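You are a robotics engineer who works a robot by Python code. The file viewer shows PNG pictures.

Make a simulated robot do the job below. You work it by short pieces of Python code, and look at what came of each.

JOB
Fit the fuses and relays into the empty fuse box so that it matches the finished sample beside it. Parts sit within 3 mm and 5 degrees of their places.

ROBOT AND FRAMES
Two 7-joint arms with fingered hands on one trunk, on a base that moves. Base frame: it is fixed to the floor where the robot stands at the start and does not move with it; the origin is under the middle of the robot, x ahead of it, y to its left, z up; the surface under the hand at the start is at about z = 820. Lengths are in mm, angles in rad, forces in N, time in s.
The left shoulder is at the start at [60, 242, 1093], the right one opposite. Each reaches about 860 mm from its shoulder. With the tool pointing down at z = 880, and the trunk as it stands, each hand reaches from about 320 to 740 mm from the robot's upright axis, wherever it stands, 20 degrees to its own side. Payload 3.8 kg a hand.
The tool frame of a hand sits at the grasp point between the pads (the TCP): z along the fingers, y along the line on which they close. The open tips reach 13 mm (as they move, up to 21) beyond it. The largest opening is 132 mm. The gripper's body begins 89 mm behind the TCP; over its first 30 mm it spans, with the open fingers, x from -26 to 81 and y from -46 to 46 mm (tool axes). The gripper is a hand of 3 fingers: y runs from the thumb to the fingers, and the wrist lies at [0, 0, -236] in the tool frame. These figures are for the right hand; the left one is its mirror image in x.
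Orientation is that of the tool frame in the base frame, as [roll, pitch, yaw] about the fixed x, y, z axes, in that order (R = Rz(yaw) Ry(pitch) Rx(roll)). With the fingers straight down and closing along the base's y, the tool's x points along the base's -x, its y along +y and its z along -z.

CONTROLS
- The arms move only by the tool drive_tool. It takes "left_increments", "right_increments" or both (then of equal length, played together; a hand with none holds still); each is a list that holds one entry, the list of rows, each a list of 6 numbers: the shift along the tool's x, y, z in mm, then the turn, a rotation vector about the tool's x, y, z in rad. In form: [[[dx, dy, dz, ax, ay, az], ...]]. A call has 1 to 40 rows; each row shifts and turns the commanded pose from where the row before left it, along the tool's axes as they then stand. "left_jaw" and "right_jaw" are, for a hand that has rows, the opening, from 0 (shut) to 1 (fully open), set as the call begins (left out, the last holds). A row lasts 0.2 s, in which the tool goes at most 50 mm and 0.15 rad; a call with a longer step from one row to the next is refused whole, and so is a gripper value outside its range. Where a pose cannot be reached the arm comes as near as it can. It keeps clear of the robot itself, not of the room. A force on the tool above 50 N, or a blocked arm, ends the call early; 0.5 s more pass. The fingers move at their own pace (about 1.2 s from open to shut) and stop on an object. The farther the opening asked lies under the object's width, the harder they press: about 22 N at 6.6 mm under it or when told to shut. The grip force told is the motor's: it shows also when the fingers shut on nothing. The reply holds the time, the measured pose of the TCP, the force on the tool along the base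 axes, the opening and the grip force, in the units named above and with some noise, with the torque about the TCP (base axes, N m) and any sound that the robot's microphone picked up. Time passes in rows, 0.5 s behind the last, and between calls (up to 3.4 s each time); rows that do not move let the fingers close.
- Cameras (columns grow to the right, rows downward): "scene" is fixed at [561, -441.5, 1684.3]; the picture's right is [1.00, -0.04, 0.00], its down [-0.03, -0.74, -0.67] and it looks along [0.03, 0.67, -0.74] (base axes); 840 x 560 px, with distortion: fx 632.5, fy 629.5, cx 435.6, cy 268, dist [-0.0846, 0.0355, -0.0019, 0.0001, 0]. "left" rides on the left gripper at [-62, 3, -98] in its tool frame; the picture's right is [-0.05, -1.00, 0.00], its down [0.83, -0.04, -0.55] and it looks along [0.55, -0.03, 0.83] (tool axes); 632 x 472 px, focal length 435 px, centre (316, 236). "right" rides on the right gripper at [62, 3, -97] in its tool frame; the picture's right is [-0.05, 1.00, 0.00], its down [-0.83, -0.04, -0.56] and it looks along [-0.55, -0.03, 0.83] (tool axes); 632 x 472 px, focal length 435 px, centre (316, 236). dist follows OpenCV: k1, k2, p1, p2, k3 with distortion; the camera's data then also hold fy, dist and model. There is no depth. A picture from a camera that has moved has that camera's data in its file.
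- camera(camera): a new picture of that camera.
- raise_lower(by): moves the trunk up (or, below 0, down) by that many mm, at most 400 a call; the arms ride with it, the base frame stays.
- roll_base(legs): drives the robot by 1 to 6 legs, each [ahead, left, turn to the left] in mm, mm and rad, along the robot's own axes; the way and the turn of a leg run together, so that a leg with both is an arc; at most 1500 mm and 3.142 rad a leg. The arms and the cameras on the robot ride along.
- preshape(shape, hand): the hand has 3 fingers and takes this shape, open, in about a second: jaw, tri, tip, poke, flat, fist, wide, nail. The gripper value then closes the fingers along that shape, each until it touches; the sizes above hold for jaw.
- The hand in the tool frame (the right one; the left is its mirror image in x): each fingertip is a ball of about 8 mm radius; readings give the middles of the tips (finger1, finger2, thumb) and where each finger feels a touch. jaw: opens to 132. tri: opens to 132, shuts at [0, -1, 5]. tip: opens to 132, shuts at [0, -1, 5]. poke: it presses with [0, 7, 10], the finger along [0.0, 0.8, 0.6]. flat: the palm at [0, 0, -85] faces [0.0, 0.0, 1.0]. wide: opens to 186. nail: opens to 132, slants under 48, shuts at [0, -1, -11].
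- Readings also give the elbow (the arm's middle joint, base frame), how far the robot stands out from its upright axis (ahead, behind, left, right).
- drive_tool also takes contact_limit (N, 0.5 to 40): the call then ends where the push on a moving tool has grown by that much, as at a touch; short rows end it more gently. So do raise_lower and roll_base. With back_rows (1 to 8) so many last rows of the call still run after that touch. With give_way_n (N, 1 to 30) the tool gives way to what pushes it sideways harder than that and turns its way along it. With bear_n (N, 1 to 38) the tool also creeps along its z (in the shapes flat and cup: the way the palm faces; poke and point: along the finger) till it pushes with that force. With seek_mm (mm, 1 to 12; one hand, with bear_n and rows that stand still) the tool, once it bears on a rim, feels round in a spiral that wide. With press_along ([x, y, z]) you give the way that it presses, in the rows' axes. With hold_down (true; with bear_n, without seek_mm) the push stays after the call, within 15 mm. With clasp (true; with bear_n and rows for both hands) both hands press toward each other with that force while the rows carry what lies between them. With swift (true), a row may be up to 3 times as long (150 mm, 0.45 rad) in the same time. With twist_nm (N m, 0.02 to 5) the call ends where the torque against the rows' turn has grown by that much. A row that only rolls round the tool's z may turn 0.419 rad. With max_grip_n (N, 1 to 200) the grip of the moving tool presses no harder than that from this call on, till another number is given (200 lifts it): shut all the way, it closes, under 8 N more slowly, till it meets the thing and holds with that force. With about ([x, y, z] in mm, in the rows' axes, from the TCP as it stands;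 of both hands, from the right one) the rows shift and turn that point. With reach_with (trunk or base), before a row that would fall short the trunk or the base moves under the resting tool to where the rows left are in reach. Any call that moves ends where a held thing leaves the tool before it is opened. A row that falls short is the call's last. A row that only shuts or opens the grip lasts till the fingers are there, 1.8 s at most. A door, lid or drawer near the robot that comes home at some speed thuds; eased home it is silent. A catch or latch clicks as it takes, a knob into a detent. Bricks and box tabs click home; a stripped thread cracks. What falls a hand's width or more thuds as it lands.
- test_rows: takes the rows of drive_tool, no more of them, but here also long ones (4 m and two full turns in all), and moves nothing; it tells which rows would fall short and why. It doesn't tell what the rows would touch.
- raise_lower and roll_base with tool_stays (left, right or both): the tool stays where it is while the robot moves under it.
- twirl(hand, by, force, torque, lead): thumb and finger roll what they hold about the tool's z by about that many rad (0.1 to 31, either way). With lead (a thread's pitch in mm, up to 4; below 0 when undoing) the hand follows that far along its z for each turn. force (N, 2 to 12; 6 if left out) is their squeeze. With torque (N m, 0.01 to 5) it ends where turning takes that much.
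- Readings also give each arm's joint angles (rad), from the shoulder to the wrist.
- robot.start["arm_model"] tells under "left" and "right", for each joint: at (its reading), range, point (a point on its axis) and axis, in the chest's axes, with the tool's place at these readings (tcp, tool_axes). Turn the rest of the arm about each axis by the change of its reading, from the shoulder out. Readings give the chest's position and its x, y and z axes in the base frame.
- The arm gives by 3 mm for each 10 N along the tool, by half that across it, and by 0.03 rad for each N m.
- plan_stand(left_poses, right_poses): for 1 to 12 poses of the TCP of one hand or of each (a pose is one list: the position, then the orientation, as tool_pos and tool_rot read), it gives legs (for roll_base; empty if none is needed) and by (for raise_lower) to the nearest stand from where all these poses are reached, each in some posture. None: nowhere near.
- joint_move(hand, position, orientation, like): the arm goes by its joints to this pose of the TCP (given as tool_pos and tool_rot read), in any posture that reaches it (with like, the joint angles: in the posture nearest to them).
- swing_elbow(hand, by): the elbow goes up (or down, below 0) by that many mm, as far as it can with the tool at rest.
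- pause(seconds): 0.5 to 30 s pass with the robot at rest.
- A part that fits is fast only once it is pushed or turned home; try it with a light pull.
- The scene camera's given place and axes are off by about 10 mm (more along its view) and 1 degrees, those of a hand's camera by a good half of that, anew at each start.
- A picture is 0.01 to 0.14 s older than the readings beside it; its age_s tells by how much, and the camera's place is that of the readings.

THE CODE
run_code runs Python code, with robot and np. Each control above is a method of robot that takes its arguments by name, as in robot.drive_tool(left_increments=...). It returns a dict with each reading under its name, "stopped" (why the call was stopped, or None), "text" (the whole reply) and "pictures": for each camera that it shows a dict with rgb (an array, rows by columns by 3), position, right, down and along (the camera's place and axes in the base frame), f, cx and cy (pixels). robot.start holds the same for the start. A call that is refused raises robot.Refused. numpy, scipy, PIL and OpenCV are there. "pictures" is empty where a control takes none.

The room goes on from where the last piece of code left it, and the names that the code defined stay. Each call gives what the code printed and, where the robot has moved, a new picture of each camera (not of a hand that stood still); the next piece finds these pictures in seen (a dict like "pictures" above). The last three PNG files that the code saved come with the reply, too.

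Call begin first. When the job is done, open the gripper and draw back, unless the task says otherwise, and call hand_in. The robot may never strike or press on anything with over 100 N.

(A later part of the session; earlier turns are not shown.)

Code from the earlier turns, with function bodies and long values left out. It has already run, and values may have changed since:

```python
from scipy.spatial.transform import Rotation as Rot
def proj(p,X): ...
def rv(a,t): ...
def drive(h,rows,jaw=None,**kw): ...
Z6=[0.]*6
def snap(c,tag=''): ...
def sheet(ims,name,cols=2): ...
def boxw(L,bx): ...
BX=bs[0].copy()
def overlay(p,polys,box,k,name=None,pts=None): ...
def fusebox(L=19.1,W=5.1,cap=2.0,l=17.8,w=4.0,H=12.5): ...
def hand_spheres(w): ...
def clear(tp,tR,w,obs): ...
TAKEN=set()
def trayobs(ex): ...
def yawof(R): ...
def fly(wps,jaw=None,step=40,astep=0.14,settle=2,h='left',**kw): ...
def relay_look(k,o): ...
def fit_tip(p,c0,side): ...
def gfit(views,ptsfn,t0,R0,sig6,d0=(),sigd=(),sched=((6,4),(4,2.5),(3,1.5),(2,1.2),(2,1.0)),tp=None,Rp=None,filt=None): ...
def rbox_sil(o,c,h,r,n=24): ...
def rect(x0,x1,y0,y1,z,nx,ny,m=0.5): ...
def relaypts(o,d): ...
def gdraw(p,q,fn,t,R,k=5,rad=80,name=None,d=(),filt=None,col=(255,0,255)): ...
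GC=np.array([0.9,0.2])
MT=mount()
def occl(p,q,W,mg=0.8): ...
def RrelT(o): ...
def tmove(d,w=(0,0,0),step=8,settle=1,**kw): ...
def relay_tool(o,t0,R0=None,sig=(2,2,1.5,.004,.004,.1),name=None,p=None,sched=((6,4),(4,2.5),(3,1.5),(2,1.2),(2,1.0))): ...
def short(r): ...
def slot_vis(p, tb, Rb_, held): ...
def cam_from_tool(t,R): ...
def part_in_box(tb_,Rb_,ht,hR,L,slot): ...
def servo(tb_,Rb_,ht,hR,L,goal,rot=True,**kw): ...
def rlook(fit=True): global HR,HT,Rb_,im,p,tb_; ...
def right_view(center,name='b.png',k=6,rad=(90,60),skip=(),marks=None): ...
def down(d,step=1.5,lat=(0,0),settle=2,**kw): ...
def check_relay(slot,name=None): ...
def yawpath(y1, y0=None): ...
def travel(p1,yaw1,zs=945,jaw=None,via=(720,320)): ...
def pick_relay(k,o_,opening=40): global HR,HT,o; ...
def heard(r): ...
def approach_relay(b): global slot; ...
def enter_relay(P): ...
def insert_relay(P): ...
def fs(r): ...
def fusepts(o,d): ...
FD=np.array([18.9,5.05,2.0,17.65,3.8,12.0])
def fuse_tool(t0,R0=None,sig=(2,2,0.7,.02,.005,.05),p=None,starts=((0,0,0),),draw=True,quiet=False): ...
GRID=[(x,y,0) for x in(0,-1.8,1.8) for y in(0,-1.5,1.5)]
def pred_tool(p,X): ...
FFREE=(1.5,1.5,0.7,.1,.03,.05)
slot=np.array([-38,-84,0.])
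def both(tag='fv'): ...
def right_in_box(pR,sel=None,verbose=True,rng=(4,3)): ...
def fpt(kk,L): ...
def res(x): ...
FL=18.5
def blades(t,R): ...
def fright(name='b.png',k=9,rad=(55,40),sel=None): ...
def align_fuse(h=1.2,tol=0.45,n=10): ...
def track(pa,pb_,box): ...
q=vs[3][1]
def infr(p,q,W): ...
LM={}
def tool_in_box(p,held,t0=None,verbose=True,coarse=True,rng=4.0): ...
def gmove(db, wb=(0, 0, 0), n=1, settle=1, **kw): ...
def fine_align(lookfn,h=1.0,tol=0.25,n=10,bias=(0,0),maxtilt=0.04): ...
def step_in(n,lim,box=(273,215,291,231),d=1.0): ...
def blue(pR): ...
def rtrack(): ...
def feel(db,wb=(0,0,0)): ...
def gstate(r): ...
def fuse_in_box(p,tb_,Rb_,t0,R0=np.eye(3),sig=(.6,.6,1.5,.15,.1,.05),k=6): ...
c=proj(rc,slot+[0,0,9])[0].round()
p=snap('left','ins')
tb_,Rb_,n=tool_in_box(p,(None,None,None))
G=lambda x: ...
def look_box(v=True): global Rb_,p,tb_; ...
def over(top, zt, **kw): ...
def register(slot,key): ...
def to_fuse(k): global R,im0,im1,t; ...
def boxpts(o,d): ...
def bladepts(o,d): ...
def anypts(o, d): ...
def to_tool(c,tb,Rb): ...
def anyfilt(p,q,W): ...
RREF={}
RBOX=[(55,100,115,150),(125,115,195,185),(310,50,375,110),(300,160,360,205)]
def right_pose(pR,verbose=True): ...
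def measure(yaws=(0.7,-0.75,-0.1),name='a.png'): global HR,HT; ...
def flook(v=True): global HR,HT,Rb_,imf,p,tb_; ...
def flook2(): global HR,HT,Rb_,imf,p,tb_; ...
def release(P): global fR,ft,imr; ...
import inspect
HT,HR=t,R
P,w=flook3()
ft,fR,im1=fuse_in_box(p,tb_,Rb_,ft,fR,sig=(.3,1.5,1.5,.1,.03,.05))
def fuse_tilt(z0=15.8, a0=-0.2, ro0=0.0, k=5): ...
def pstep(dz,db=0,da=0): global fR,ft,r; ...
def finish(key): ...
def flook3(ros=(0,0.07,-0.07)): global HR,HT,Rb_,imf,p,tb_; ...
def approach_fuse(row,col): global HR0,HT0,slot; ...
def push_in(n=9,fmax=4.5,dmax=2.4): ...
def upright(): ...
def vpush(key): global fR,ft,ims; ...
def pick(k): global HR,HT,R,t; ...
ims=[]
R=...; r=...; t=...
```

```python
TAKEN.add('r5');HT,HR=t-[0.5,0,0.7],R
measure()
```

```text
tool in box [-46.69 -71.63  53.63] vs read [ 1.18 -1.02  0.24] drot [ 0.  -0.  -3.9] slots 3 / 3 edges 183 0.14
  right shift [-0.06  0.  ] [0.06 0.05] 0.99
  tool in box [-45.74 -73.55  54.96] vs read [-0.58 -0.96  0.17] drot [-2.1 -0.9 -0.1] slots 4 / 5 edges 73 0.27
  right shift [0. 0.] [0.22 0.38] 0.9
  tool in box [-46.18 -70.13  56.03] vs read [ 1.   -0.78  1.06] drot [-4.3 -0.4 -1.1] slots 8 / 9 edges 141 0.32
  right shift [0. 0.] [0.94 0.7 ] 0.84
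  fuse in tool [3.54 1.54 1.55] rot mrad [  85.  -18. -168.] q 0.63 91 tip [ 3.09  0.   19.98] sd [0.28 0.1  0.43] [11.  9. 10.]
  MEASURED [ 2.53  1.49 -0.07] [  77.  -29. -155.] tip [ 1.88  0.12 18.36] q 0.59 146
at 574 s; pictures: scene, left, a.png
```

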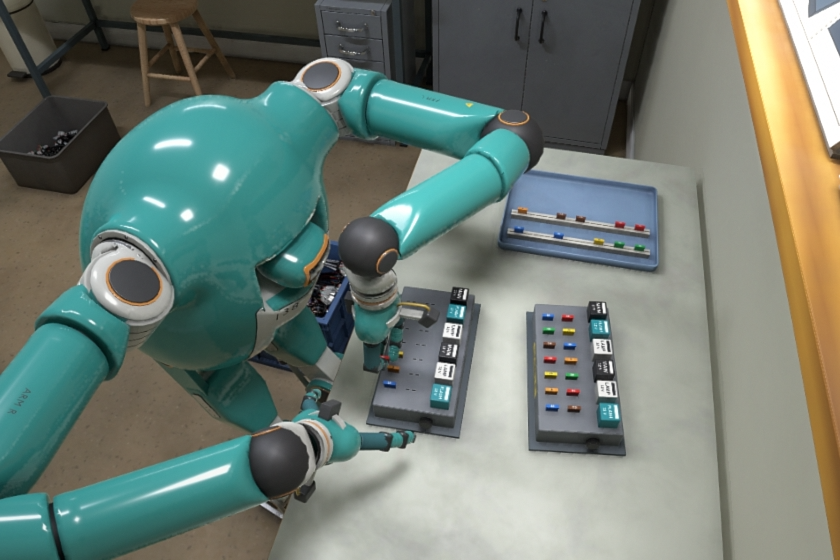

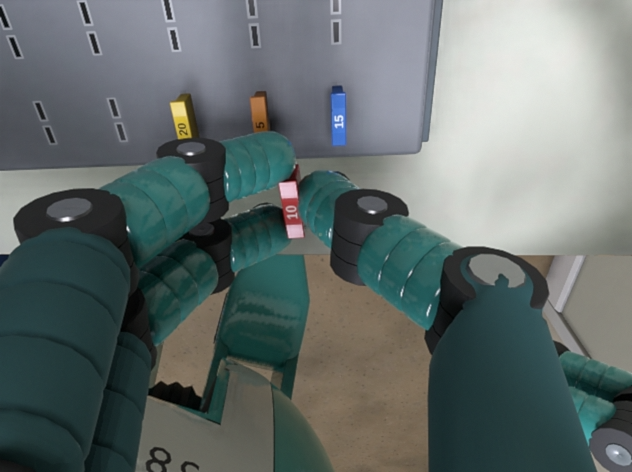

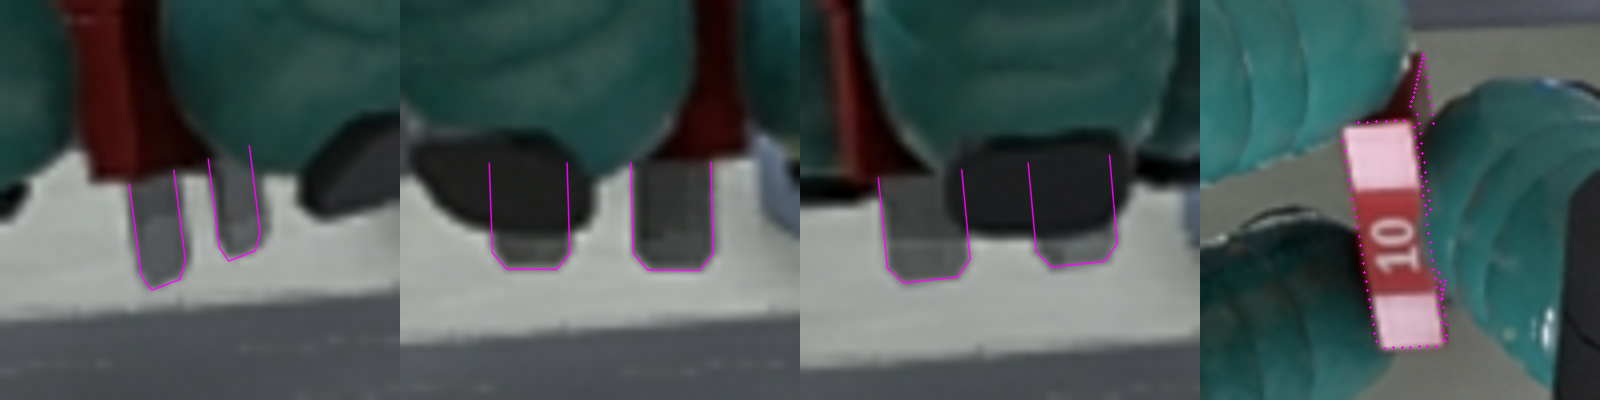

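```python
P=approach_fuse(0,3)
assert np.abs(P-slot)[:2].max()<0.6
P,w,F,ims=push_in()
sheet(ims[-3:],'a.png',3)
```

```text
tool in box [-35.55  -2.64  37.51] vs read [-0.21 -0.43 -1.1 ] drot [-2.6 -1.1 -0.8] slots 15 / 15 edges 186 0.22
  TIP [ 0.25 -0.81 19.27] rot [ 0. -5. 30.] | hand drift [ 0.02 -0.02  0.01] [ -0.   0. -28.] q 0.42 slots 15 e 0.22
Traceback (most recent call last):
  File "code116", line 1, in <module>
    P=approach_fuse(0,3)
  File "code112", line 16, in approach_fuse
    fly([(boxw(slot+[0,0,18],BX)[0]-Rn@(HT+HR@[0,0,-FL]),Rn)]);P,w=flook();assert np.abs(P-slot)[:2].max()<3.8 and p['fq']>0.45
                                                                                  ^^^^^^^^^^^^^^^^^^^^^^^^^^^^^^^^^^^^^^^^^^^^^
AssertionError
at 575 s; pictures: scene, left
```

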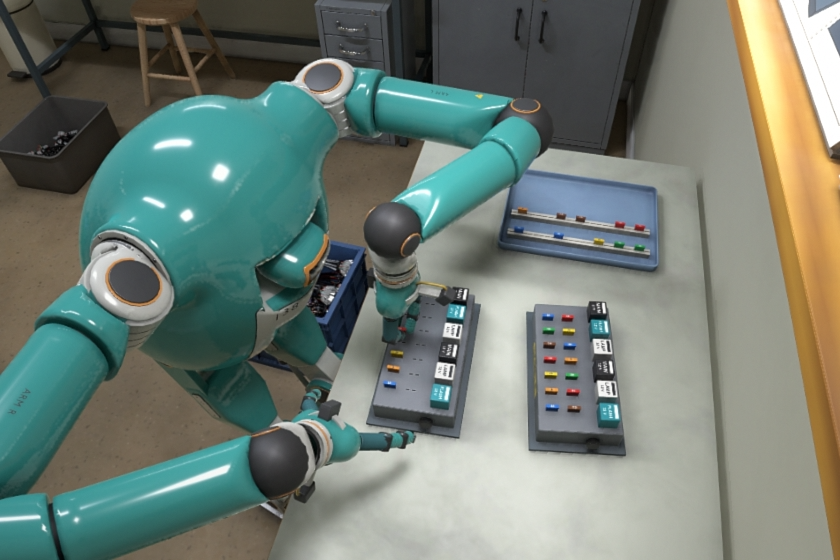

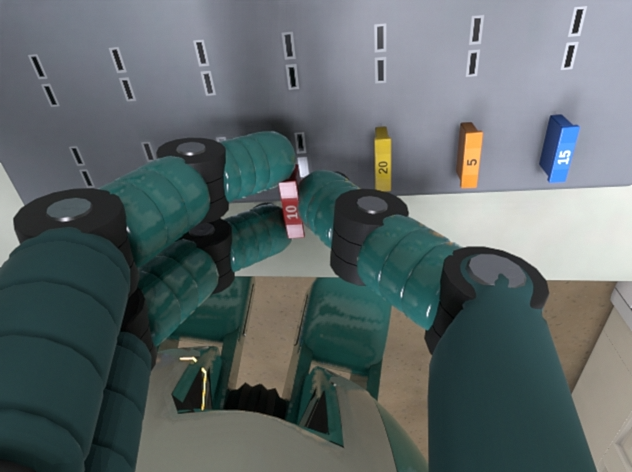

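```python
P,w=flook();im_a=imf
im_b=gdraw(p,MT,fusepts,HT0,HR0,k=5,rad=55,filt=lambda p,q,W:occl(p,q,W,0.3))
sheet([im_a,im_b],'a.png')
```

```text
tool in box [-35.55  -2.64  37.5 ] vs read [-0.21 -0.43 -1.11] drot [-2.6 -1.2 -0.8] slots 15 / 15 edges 186 0.21
  TIP [ 0.25 -0.82 19.26] rot [-0. -5. 31.] | hand drift [ 0.01 -0.02  0.01] [  0.   0. -29.] q 0.44 slots 15 e 0.21
at 575 s; pictures: a.png
```

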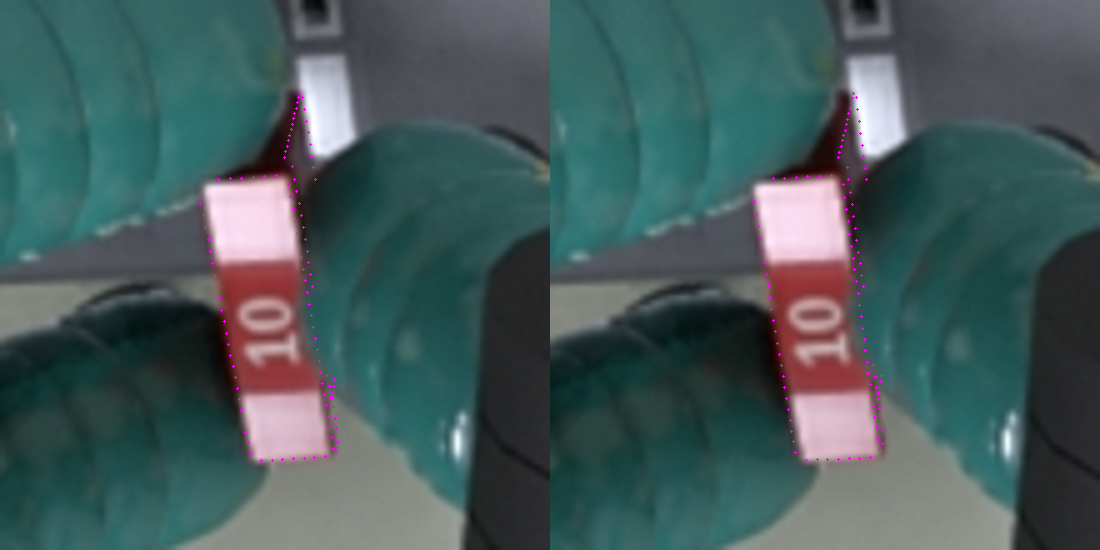

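```python
def lower_align():
    P,w=flook()
    servo(tb_,Rb_,HT,HR,FL,slot+[0,0,8],rot=np.abs(w).max()>0.015);P,w=flook();assert np.abs(P-slot)[:2].max()<2.5
    servo(tb_,Rb_,HT,HR,FL,slot+[0,0,3],rot=False,contact_limit=3)
    for j in range(3):
        P=fine_align(lambda:flook(False),h=2.0,tol=0.35,n=7)
        if np.abs(P-slot)[:2].max()<0.42:break
    return P
def approach_fuse(row,col):
    global slot,HT0,HR0
    slot=np.array([(-38,-6)[row],84-28*col,0.]);HT0,HR0=HT.copy(),HR.copy()
    Rn=rv([0,0,1],BX[3])@HR.T
    fly([(boxw(slot+[0,0,18],BX)[0]-Rn@(HT+HR@[0,0,-FL]),Rn)]);P,w=flook();assert np.abs(P-slot)[:2].max()<3.8 and p['fq']>0.35
    return lower_align()
P=lower_align()
assert np.abs(P-slot)[:2].max()<0.6
P,w,F,ims=push_in()
sheet(ims[-3:],'a.png',3)
```

```text
tool in box [-35.55  -2.65  37.51] vs read [-0.21 -0.44 -1.1 ] drot [-2.5 -1.1 -0.8] slots 15 / 15 edges 186 0.19
  TIP [ 0.25 -0.82 19.26] rot [-0. -5. 30.] | hand drift [ 0.02 -0.02  0.01] [  0.   0. -27.] q 0.43 slots 15 e 0.19
  tool in box [-35.78  -1.66  25.42] vs read [ 0.73 -0.25 -0.68] drot [-1.8 -2.  -0.7] slots 12 / 14 edges 172 0.21
  TIP [-0.1   0.16  7.2 ] rot [-4.  4. -1.] | hand drift [ 0.03 -0.03  0.01] [  4.  -0. -27.] q 0.45 slots 12 e 0.21
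  TIP [-0.02 -0.29  2.19] rot [-3.  3. -4.] | hand drift [ 0.03 -0.03  0.01] [  3.  -0. -24.] q 0.51 slots 12 e 0.26
  TIP [0.02 0.15 3.08] rot [  6.   5. -15.] | hand drift [ 0.06 -0.07  0.  ] [  5.  -1. -13.] q 0.45 slots 12 e 0.26
  TIP [0.05 0.34 2.09] rot [ 7.  6. -1.] | hand drift [ 0.04 -0.06  0.  ] [  7.  -1. -16.] q 0.47 slots 12 e 0.29
  TOP [ 0.4 -0.9 19.6] TIP [0.7 0.9 1.2] rot [100. -16.   5.] | drift [-0.  -0.1 -0.1] q 0.59 tool [ 2.6 -2.6 19.2] F [0.1 0.1 0.1] [] 
  TOP [ 0.4 -0.9 19. ] TIP [0.8 2.1 0.8] rot [161. -26.   9.] | drift [ 0.  -0.2 -0.4] q 0.57 tool [ 2.6 -2.6 18.3] F [0.1 0.4 0.4] []
at 580 s; pictures: scene, left, a.png
```

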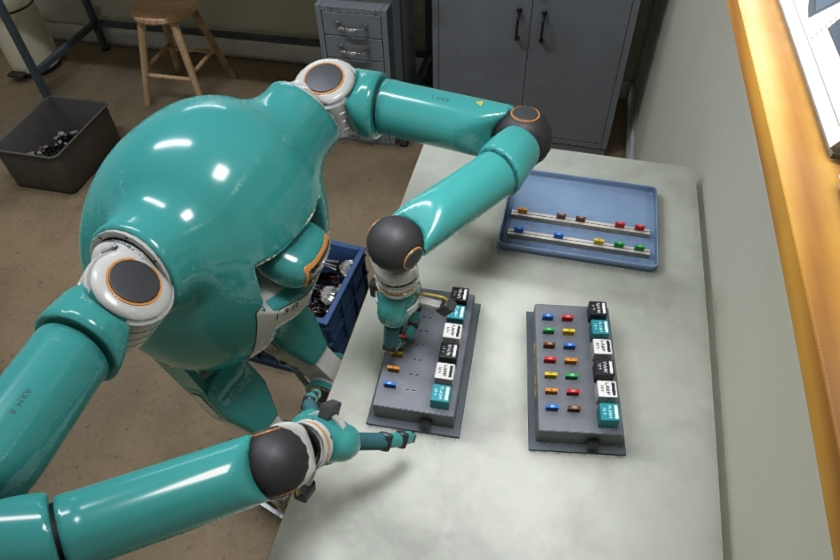

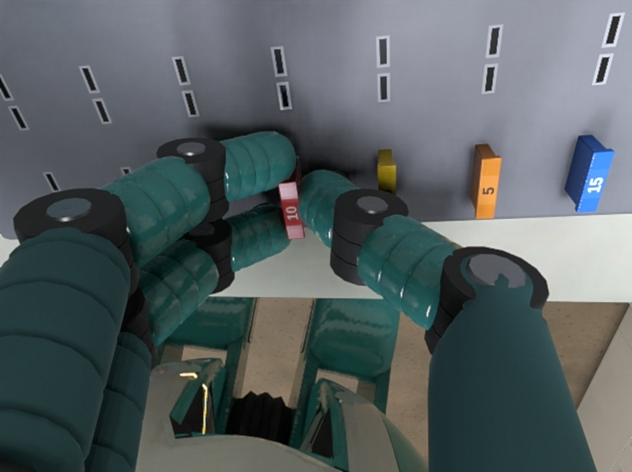

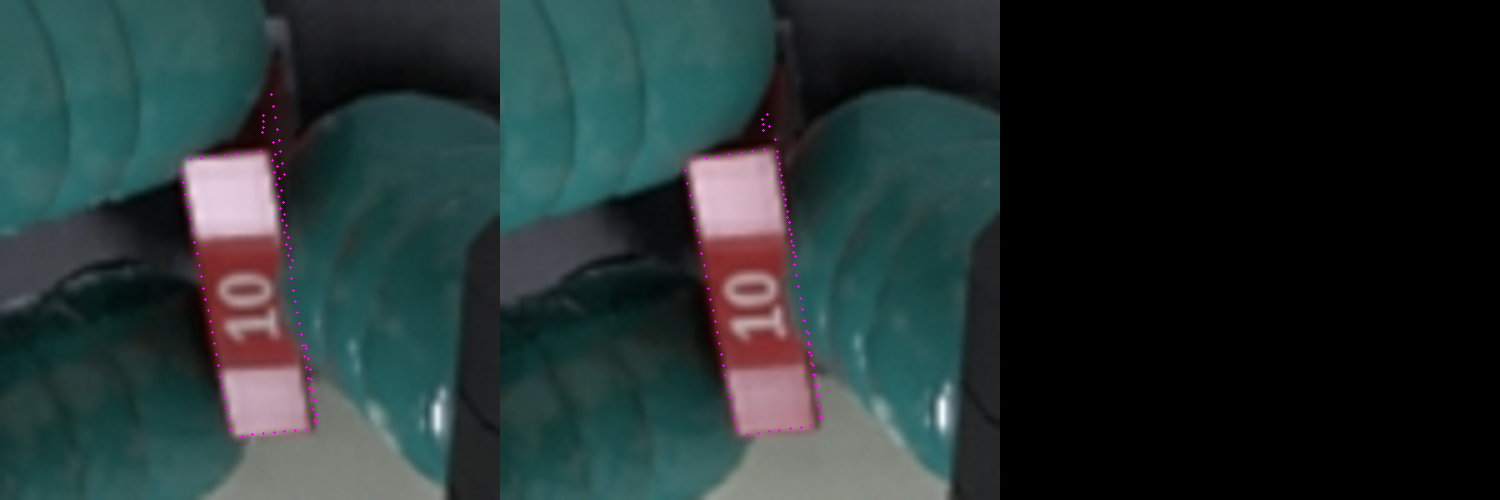

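```python
HT,HR=HT0.copy(),HR0.copy()
P,w=flook(False);im_a=imf
r=down(-1.5,settle=2);P,w=flook(False)
P=fine_align(lambda:flook(False),h=1.6,tol=0.3,n=8)
sheet([im_a,imf],'a.png')
```

```text
TIP [ 0.08 -0.45  0.09] rot [13.  6. 10.] | hand drift [ 0.19 -0.04  0.01] [  1.   0. -25.] q 0.43 slots 11 e 0.22
  TIP [-0.02 -0.49  1.12] rot [12.  7. 22.] | hand drift [0.2  0.02 0.01] [  3.   1. -36.] q 0.48 slots 12 e 0.27
  TIP [-0.02 -0.49  1.12] rot [12.  7. 22.] | hand drift [0.2  0.02 0.01] [  3.   1. -36.] q 0.44 slots 12 e 0.26
  TIP [ 0.31 -0.19  1.11] rot [-17.  -8.  -2.] | hand drift [0.24 0.01 0.01] [  7.   0. -30.] q 0.46 slots 12 e 0.28
  TIP [-0.33  0.83  1.12] rot [-10.   3.  -2.] | hand drift [0.25 0.02 0.01] [  6.   0. -29.] q 0.53 slots 12 e 0.29
  TIP [-0.18  0.81  1.1 ] rot [-9.  3. -0.] | hand drift [0.25 0.01 0.01] [  6.   0. -31.] q 0.52 slots 12 e 0.26
  TIP [ 0.19 -0.62  1.76] rot [-4.  2.  4.] | hand drift [0.24 0.02 0.01] [  1.   1. -35.] q 0.44 slots 12 e 0.27
  TIP [-0.06  0.04  1.54] rot [-24.   8.   8.] | hand drift [0.24 0.   0.01] [  2.   2. -40.] q 0.5 slots 11 e 0.29
at 583 s; pictures: scene, a.png
```

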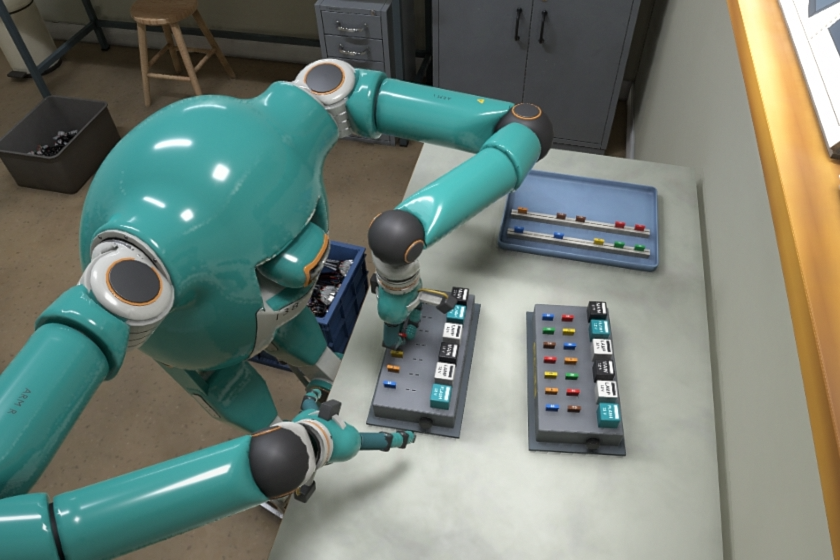

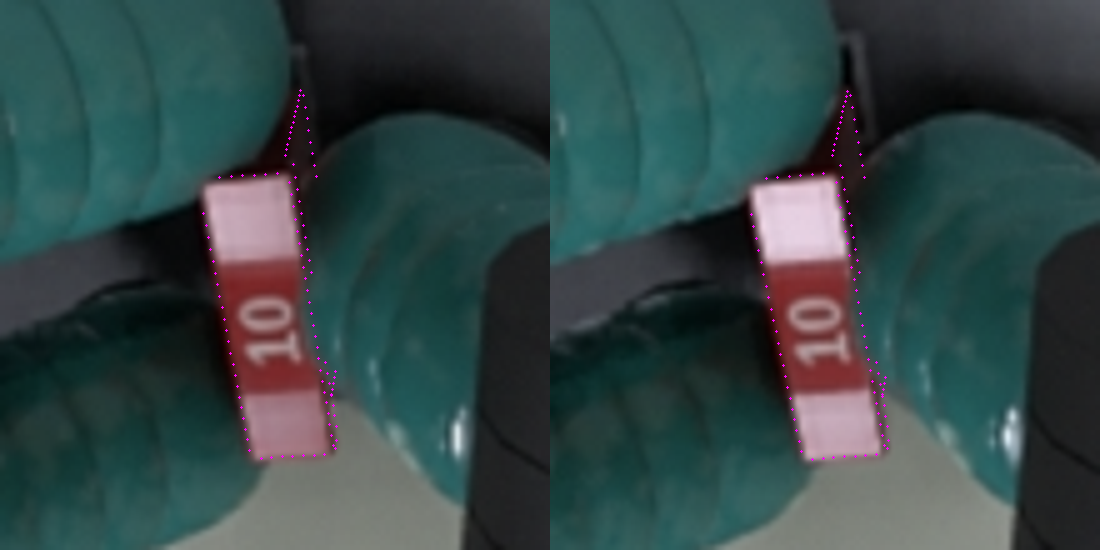

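```python
def flook3():
    global tb_,Rb_,p,HT,HR,imf
    p=snap('left','ins');tb_,Rb_,n=tool_in_box(p,(HT,HR,fusebox(*FD)),verbose=False)
    fl=lambda p,q,W:occl(p,q,W,0.3)
    HT,HR,d,inf=gfit([(p,MT)],fusepts,HT,HR,(.1,1.5,1.5,.02,.02,.06),tp=np.r_[HT0[0],HT[1:]],Rp=HR0,filt=fl,sched=((4,2.5),(3,2),(2,1.2),(2,1.0)))
    imf=gdraw(p,MT,fusepts,HT,HR,k=5,rad=50,filt=fl);p['fq']=inf['q']
    P=tb_+Rb_@(HT+HR@[0,0,-FL]);w=Rot.from_matrix(Rb_@HR).as_rotvec()
    print('  TOP',(tb_+Rb_@HT-slot).round(1),'TIP',(P-slot).round(1),'rot',(w*1000).round(0),'| drift',(HT-HT0).round(1),'q',round(inf['q'],2),'tool',(tb_-slot).round(1),end=' ')
    return P,w
def push_in(n=9,fmax=4.0,dmax=2.3):
    global HT0
    ims=[];lat=np.zeros(2);HT0=HT.copy()
    for i in range(n):
        r=down(1.1,step=1.2,lat=lat,settle=3);P,w=flook3();F=rv([0,0,1],BX[3]).T@np.array(r['left_mean force']);print('F',F.round(1),heard(r),r['stopped'] or '');ims.append(imf)
        top=tb_+Rb_@HT-slot;lat=np.zeros(2)
        if P[2]<-0.8 and abs(top[1])>0.9:lat[1]=-np.clip(top[1],-0.8,0.8)
        if F[2]>fmax or heard(r) or P[2]<-dmax or np.abs(w).max()>0.15 or (HT-HT0)[2]<-1.8:break
    return P,w,F,ims
P,w,F,ims=push_in()
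sheet(ims[-3:],'a.png',3);pR,im2=right_view(slot+[0,0,9],name='b.png',k=8,rad=(50,50))
```

```text
TOP [-0.   0.2 19.1] TIP [ 0.1 -0.3  0.6] rot [-28.  -5.  -4.] | drift [ 0.  -0.  -0.1] q 0.45 tool [ 2.4 -1.8 18.8] F [ 0.4 -0.1  0.2] [] 
  TOP [-0.1  0.2 18.5] TIP [ 0.1 -0.2  0. ] rot [-23.  -8.   3.] | drift [ 0.   0.  -0.3] q 0.48 tool [ 2.4 -1.8 17.9] F [0.2 0.2 0.9] [] 
  TOP [-0.8  0.3 17.1] TIP [-1.  -0.2 -1.4] rot [-25.   9.   6.] | drift [ 0.   0.2 -0.1] q 0.45 tool [ 1.6 -1.9 16.7] F [0.5 0.2 1.1] [] 
  TOP [-0.7  0.3 17.4] TIP [-1.  -0.1 -1.1] rot [-24.  17.  17.] | drift [ 0.   0.2 -1.3] q 0.37 tool [ 1.7 -1.8 15.9] F [0.5 0.4 1.9] [] 
  TOP [-0.6  0.5 17.4] TIP [-0.9  0.  -1.1] rot [-26.  15.  17.] | drift [ 0.1  0.4 -2.5] q 0.47 tool [ 1.8 -1.8 14.6] F [ 0.2 -0.   3. ] []
at 587 s; pictures: scene, left, a.png, b.png
```

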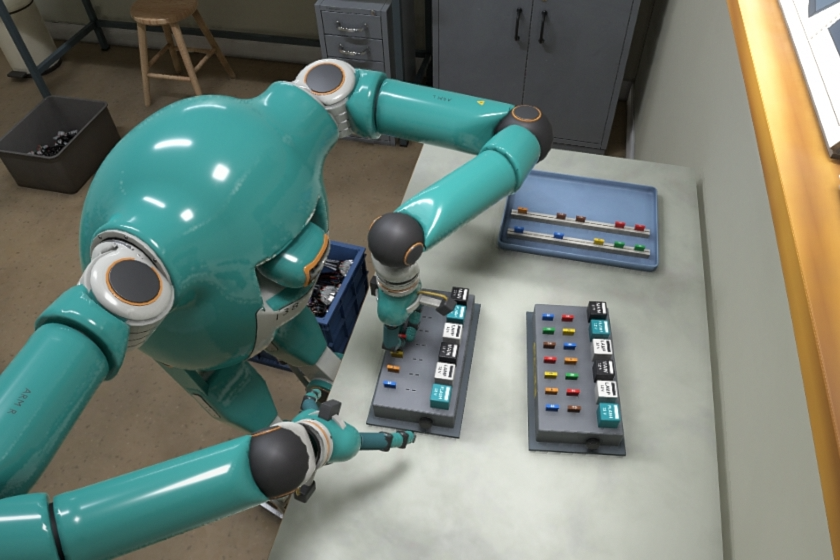

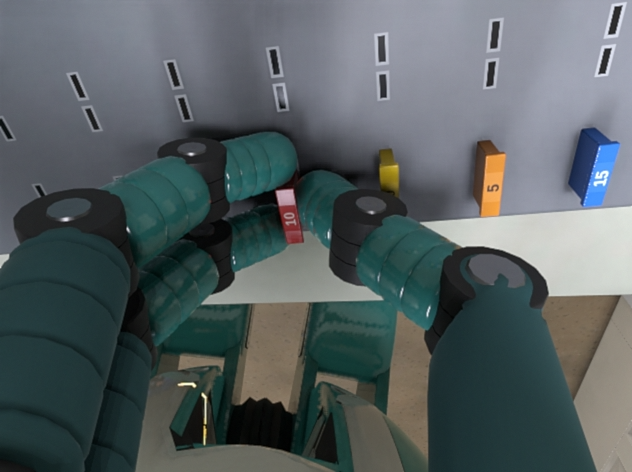

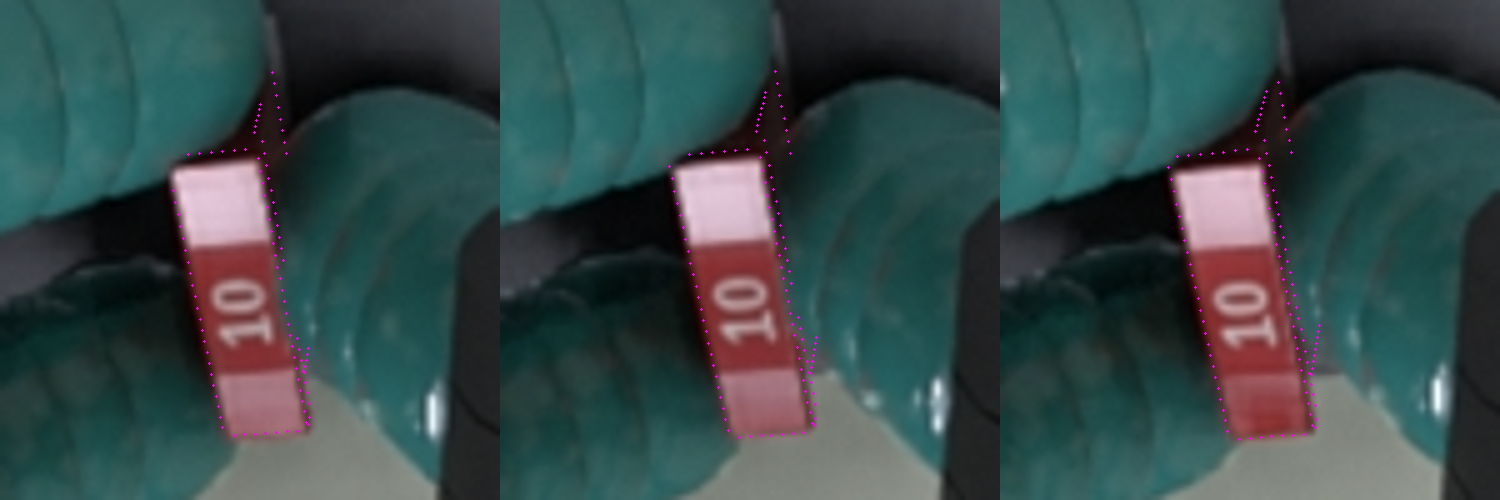

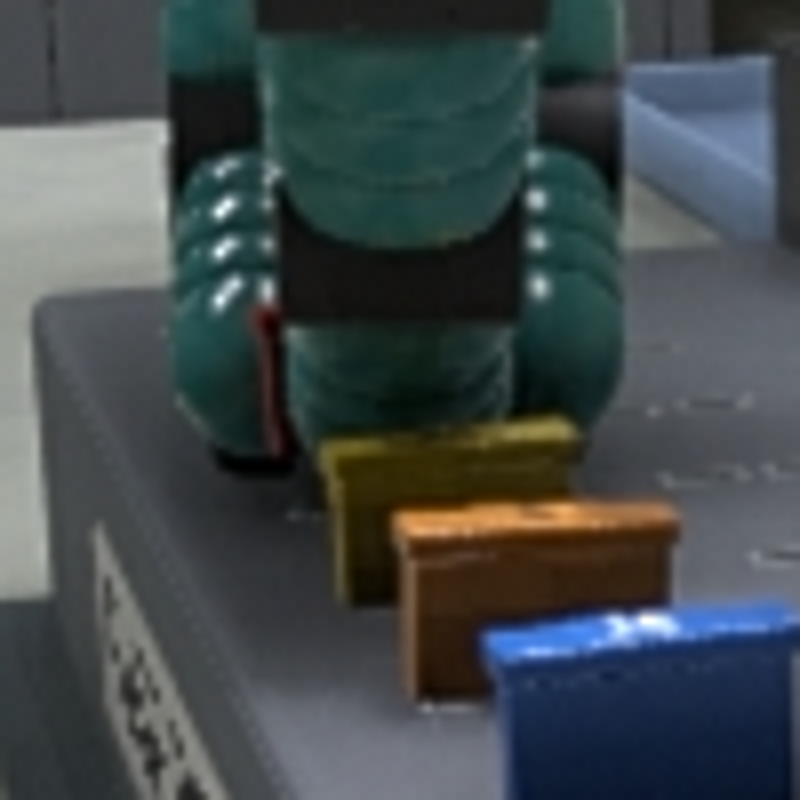

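```python
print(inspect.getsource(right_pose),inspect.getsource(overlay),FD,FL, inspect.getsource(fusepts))
pR=snap('right','side');q=right_pose(pR)
def outline(top,R=np.eye(3)):
    L=[]
    for s in(-1,):
        L.append(top+np.array([[s*9.5,-2.5,0],[s*9.5,2.5,0],[s*9.5,2.5,-2],[s*9.5,-2.5,-2],[s*9.5,-2.5,0]])@R.T)
        L.append(top+np.array([[s*9,-2,-2],[s*9,-2,-11.7],[s*9,2,-11.7],[s*9,2,-2]])@R.T)
    return L
ims=[]
c=proj(q,slot+[-9,0,10])[0].round()
for top in([0.1,0.5,18.5],[-0.6,0.5,17.4],[-1.4,0.5,16.2]):
    m=[(proj(q,l),(255,255,0)) for l in outline(slot+top)]+[(proj(q,l),(255,0,255)) for l in outline(LM['F0_4'][0])]
    ims.append(overlay(pR,m,(c[0]-22,c[1]-22,c[0]+22,c[1]+22),11)[::-1,::-1])
ims.append(overlay(pR,[],(c[0]-22,c[1]-22,c[0]+22,c[1]+22),11)[::-1,::-1])
sheet([G(i) for i in ims],'a.png',4)
```

```text
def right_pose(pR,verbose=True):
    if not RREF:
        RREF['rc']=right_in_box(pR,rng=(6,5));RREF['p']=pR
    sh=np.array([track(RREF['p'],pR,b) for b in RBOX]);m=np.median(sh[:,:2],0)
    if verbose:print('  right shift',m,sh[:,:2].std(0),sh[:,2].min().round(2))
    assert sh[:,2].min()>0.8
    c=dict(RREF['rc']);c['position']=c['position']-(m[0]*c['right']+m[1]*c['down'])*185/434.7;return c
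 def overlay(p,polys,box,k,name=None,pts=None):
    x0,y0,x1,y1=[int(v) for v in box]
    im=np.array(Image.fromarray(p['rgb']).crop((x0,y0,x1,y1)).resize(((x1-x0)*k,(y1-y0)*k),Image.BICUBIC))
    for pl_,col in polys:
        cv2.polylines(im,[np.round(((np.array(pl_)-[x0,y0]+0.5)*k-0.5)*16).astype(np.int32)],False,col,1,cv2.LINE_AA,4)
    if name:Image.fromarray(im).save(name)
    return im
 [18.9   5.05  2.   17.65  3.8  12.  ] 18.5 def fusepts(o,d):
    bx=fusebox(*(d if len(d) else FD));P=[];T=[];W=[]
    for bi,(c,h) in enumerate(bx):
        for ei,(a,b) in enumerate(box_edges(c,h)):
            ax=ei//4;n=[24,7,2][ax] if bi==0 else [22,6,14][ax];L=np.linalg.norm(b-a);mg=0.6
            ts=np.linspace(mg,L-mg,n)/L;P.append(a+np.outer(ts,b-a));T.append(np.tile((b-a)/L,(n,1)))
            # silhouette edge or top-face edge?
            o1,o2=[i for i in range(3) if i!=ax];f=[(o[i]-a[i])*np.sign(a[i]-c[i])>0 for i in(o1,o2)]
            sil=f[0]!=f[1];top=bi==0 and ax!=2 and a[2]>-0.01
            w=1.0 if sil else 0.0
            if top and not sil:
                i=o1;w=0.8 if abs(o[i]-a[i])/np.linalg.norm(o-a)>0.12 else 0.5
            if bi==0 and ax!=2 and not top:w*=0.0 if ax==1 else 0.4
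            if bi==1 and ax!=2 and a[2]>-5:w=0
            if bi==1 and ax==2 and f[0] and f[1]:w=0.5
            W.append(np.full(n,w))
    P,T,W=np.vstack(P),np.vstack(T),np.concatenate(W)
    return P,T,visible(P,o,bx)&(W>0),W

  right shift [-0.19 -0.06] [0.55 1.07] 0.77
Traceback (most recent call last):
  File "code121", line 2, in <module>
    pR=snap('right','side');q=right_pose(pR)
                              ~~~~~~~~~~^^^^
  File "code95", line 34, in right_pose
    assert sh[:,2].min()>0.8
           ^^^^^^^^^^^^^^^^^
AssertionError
at 587 s; pictures: none, as the robot has not moved
```

```python
def right_pose(pR,verbose=True):
    sh=np.array([track(RREF['p'],pR,b) for b in RBOX]);ok=sh[:,2]>0.93
    assert ok.sum()>=2,sh
    m=np.median(sh[ok,:2],0)
    if verbose:print('  right shift',m,sh[ok,:2].std(0),ok.sum(),'/',len(ok))
    c=dict(RREF['rc']);c['position']=c['position']-(m[0]*c['right']+m[1]*c['down'])*185/434.7;return c
q=right_pose(pR);print(RBOX)
def outline(top,R=np.eye(3)):
    L=[];s=-1
    L.append(top+np.array([[s*9.45,-2.5,0],[s*9.45,2.5,0],[s*9.45,2.5,-2],[s*9.45,-2.5,-2],[s*9.45,-2.5,0]])@R.T)
    L.append(top+np.array([[s*8.8,-1.9,-2],[s*8.8,-1.9,-12],[s*8.8,1.9,-12],[s*8.8,1.9,-2]])@R.T)
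    return L
def side_cmp(tops,ref=None,name='a.png'):
    ims=[];c=proj(q,slot+[-9,0,10])[0].round()
    for top in tops:
        m=[(proj(q,l),(255,255,0)) for l in outline(slot+top)]+([(proj(q,l),(255,0,255)) for l in outline(LM[ref][0])] if ref else [])
        ims.append(overlay(pR,m,(c[0]-22,c[1]-22,c[0]+22,c[1]+22),11)[::-1,::-1])
    ims.append(overlay(pR,[],(c[0]-22,c[1]-22,c[0]+22,c[1]+22),11)[::-1,::-1])
    sheet([G(i) for i in ims],name,4)
side_cmp(([0.1,0.5,18.5],[-0.6,0.5,17.4],[-1.4,0.5,16.2]),'F0_4')
```

```text
right shift [-0.12 -0.12] [0.1  0.06] 3 / 4
[(55, 100, 115, 150), (125, 115, 195, 185), (310, 50, 375, 110), (300, 160, 360, 205)]
at 587 s; pictures: a.png
```

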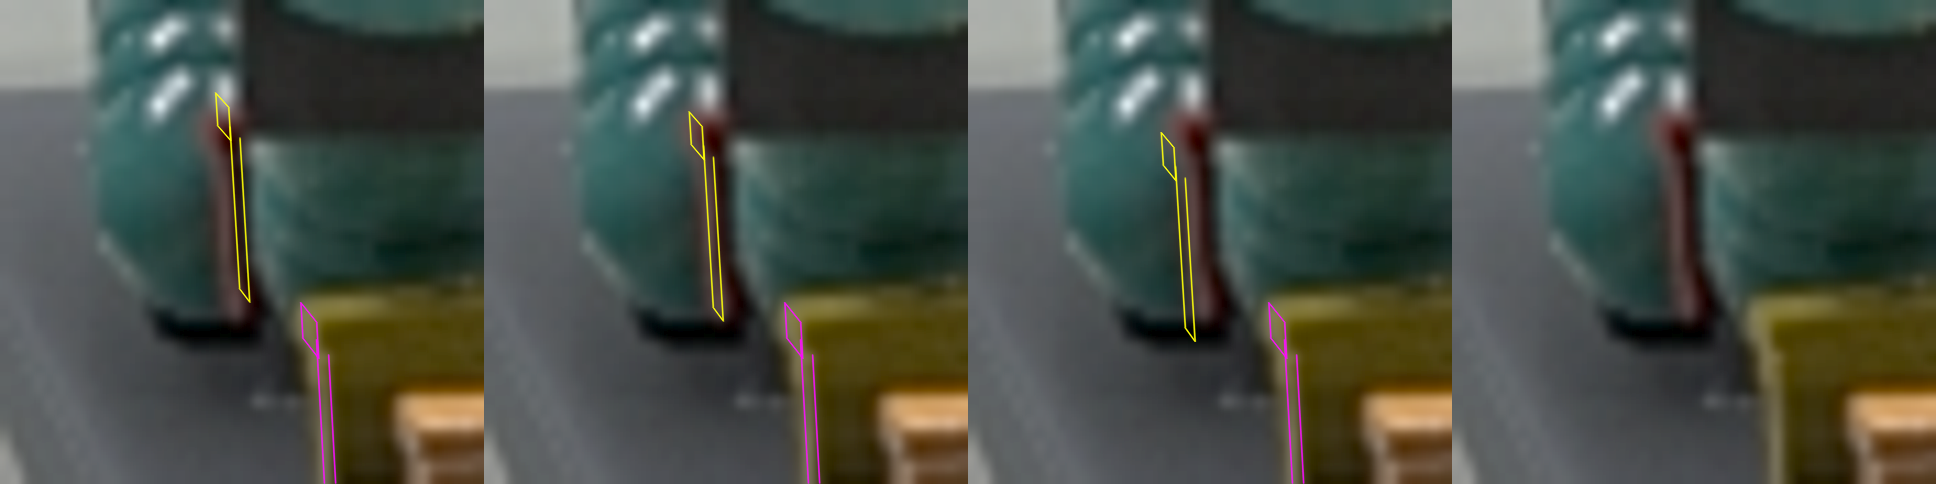

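```python
r=gmove([0.9,0,0],settle=3);P,w=flook3();print(r['left_mean force'],r['left_touch'])
pR=snap('right','side');q=right_pose(pR)
side_cmp(([0.0,0.3,17.4],[0,0.3,16.7],[0,0.3,16.0]),'F0_4');sheet([imf],'b.png',1)
```

```text
TOP [ 0.2  0.5 17.9] TIP [-0.1  0.1 -0.6] rot [-24.  18.  26.] | drift [ 0.   0.4 -3.5] q 0.38 tool [ 2.5 -1.7 14.2] [-0.47, -0.22, 2.46] [[-6.5, 3.9, 5.2], [10.0, 0.7, 4.5], [0.9, -1.4, 4.4]]
  right shift [-0.25 -0.12] [0.16 0.  ] 3 / 4
at 588 s; pictures: scene, a.png, b.png
```

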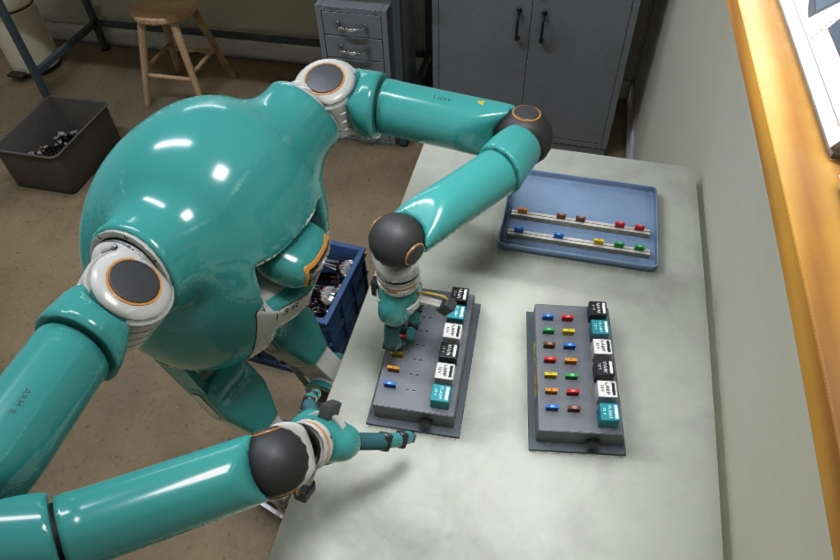

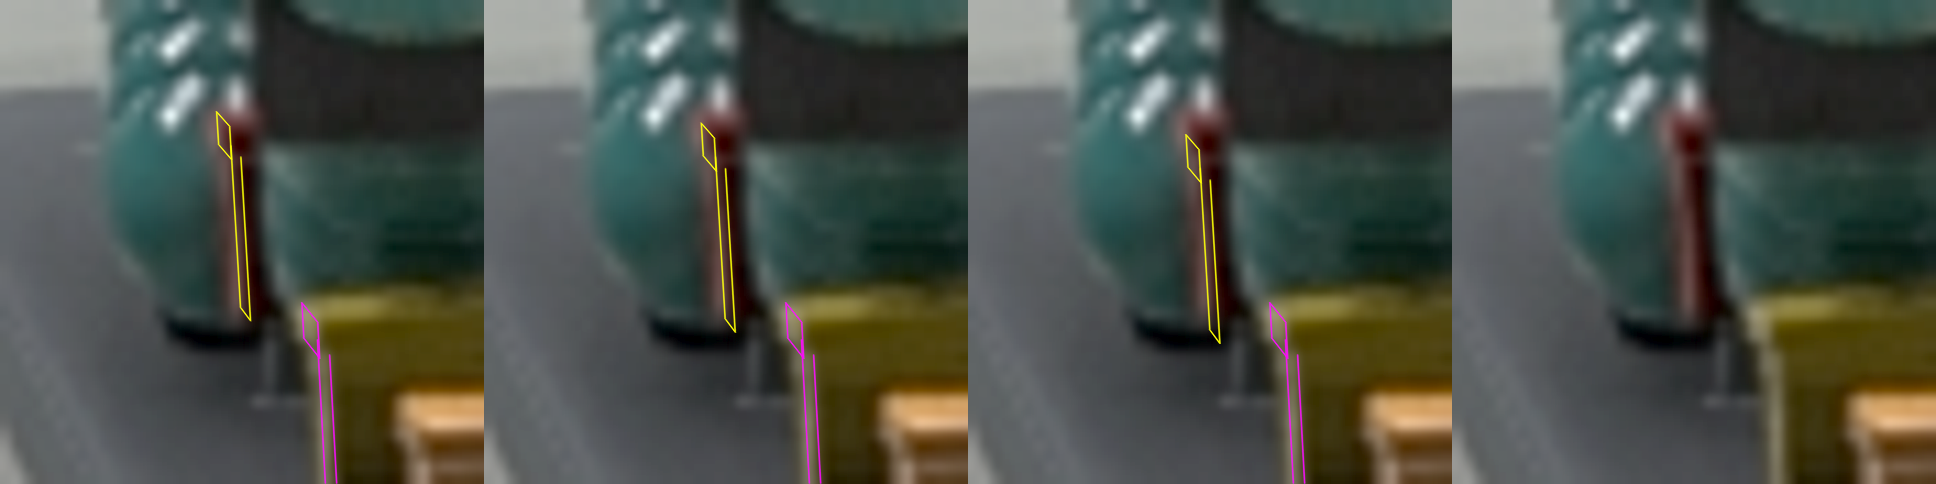

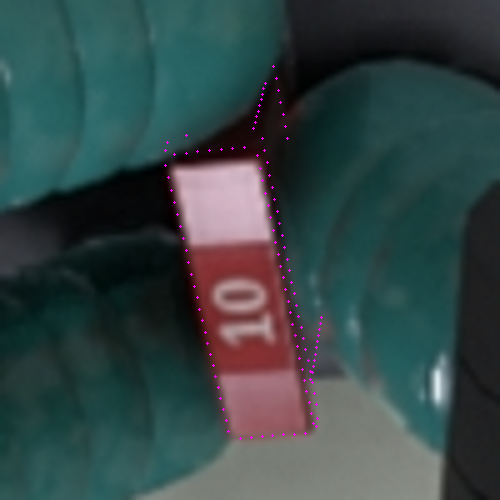

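```python
r=drive('left',[Z6]*1,jaw=0,max_grip_n=1)
r=down(-1.0,step=1.0,settle=2,jaw=9/132,max_grip_n=5);fs(r);print(r.get('left_touch'))
look_box();ft,fR,imr=fuse_in_box(p,tb_,Rb_,slot+[-0.2,0.3,17.3],np.eye(3),sig=(.3,.8,1.0,.06,.03,.05))
pR=snap('right','side');q=right_pose(pR)
side_cmp(([0.0,0.3,17.4],[0,0.3,16.7],[0,0.3,16.0]),'F0_4');sheet([imr],'b.png',1)
```

```text
t 589.9 pos [525.7, 128.4, 881.0] F [-0.22, 0.39, 0.13] T [0.04, 0.01, 0.0] w 8.6 g 0.0  []
None
  tool in box [-34.26  -1.56  15.18] vs read [-0.19 -0.64  0.43] drot [-0.6 -3.1 -0.4] slots 11 / 14 edges 147 0.41
  fuse top - slot [-0.29  1.16 17.55] rot [-70.  -5. -14.] q 0.53 155 sd [0.24 0.1  0.44]
  right shift [ 0.   -0.25] [0.1  0.06] 3 / 4
at 590 s; pictures: scene, left, a.png, b.png
```

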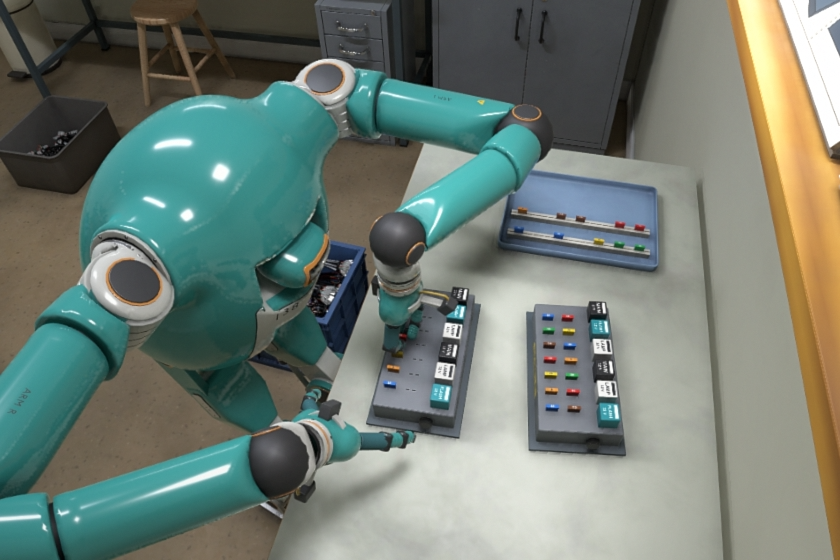

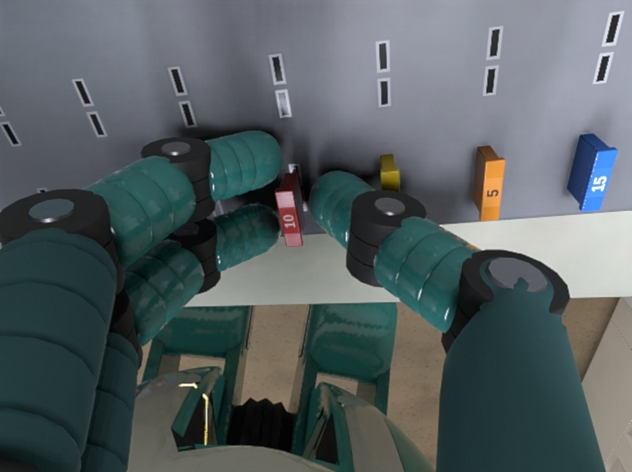

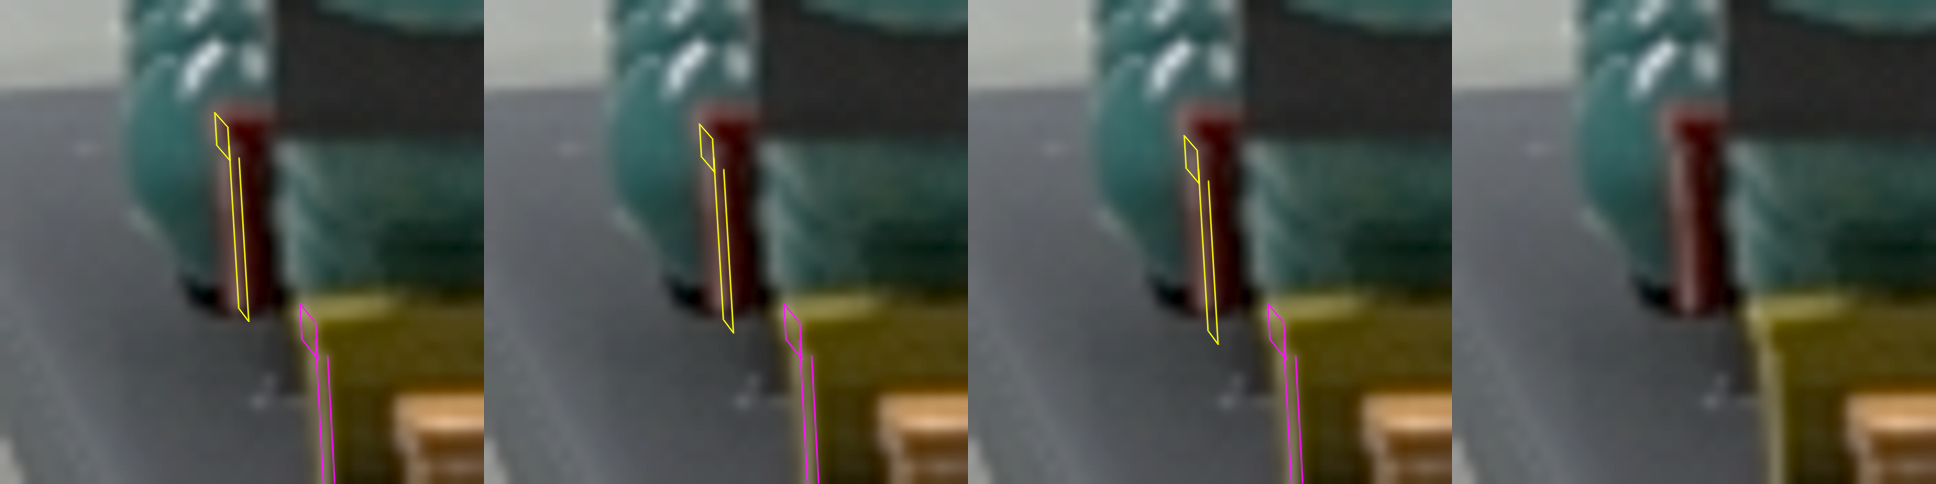

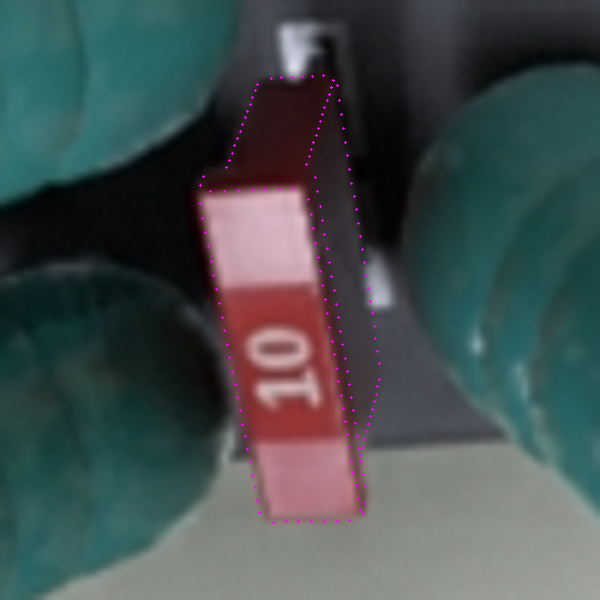

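```python
r=down(-2,step=2,settle=1,jaw=12/132);r=down(-17,step=4.5,settle=2);fs(r)
look_box();ft,fR,imr=fuse_in_box(p,tb_,Rb_,ft,fR,sig=(.3,.8,1.0,.06,.03,.05))
assert abs((ft-slot)[1])<2 and ft[2]>15
vpush('F0_3');sheet(ims[:8],'a.png',4)
```

```text
t 591.9 pos [524.9, 128.4, 902.2] F [-0.33, 0.02, 0.36] T [0.01, 0.0, -0.03] w 12.3 g 0.2  []
  tool in box [-35.19  -2.05  34.87] vs read [-0.79 -0.65 -0.07] drot [-1.1 -1.  -0.5] slots 13 / 16 edges 181 0.26
  fuse top - slot [-0.44  1.3  17.  ] rot [-76. -24. -27.] q 0.54 155 sd [0.25 0.13 0.46]
  V offset [-0.13 -0.28 -0.66] tips y [ 4.9  4.6 -6.5]
  F [-0.2  0.   1.4] tool [ 1.5  1.2 28.9] lean 1.3 tool touch [False, True, True] []
  F [-0.5 -0.   2.1] tool [ 1.1  0.6 28.5] lean 0.7 tool touch [False, True, True] []
  F [-0.4  0.   4.9] tool [ 0.8 -0.6 27.9] lean -0.5 tool touch [True, True, True] []
  F [-0.9 -0.1  5.7] tool [ 0.8 -1.  26.8] lean -0.9 tool touch [True, True, True] []
  F [-1.  -0.2  6.9] tool [ 0.7 -0.5 26.1] lean -0.4 tool touch [True, True, True] []
  F [-1.1  0.4  8. ] tool [ 0.3 -0.7 25. ] lean -0.6 tool touch [True, True, True] []
  F [-0.6  0.   6.8] tool [ 0.7  0.1 23.6] lean 0.2 tool touch [True, True, True] []
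  F [ 0.4 -0.5  6.8] tool [ 0.5  0.6 23.2] lean 0.8 tool touch [True, True, True] ['heard: snap']
  F [-0.1  0.2  8.8] tool [ 0.5  0.3 22.5] lean 0.4 tool touch [True, True, True] []
  F [ 0.6  0.6 12. ] tool [ 0.7  0.1 22.2] lean 0.2 tool touch [True, True, True] []
  tool in box [-37.13   0.61  44.62] vs read [ 0.36 -0.69 -0.87] drot [-0.8 -0.9 -0.8] slots 15 / 17 edges 180 0.29
  fuse top - slot [-0.5   0.07 11.89] rot [-7. -0.  7.] q 0.78 100 sd [0.29 0.05 0.53]
at 607 s; pictures: scene, left, b.png, a.png
```

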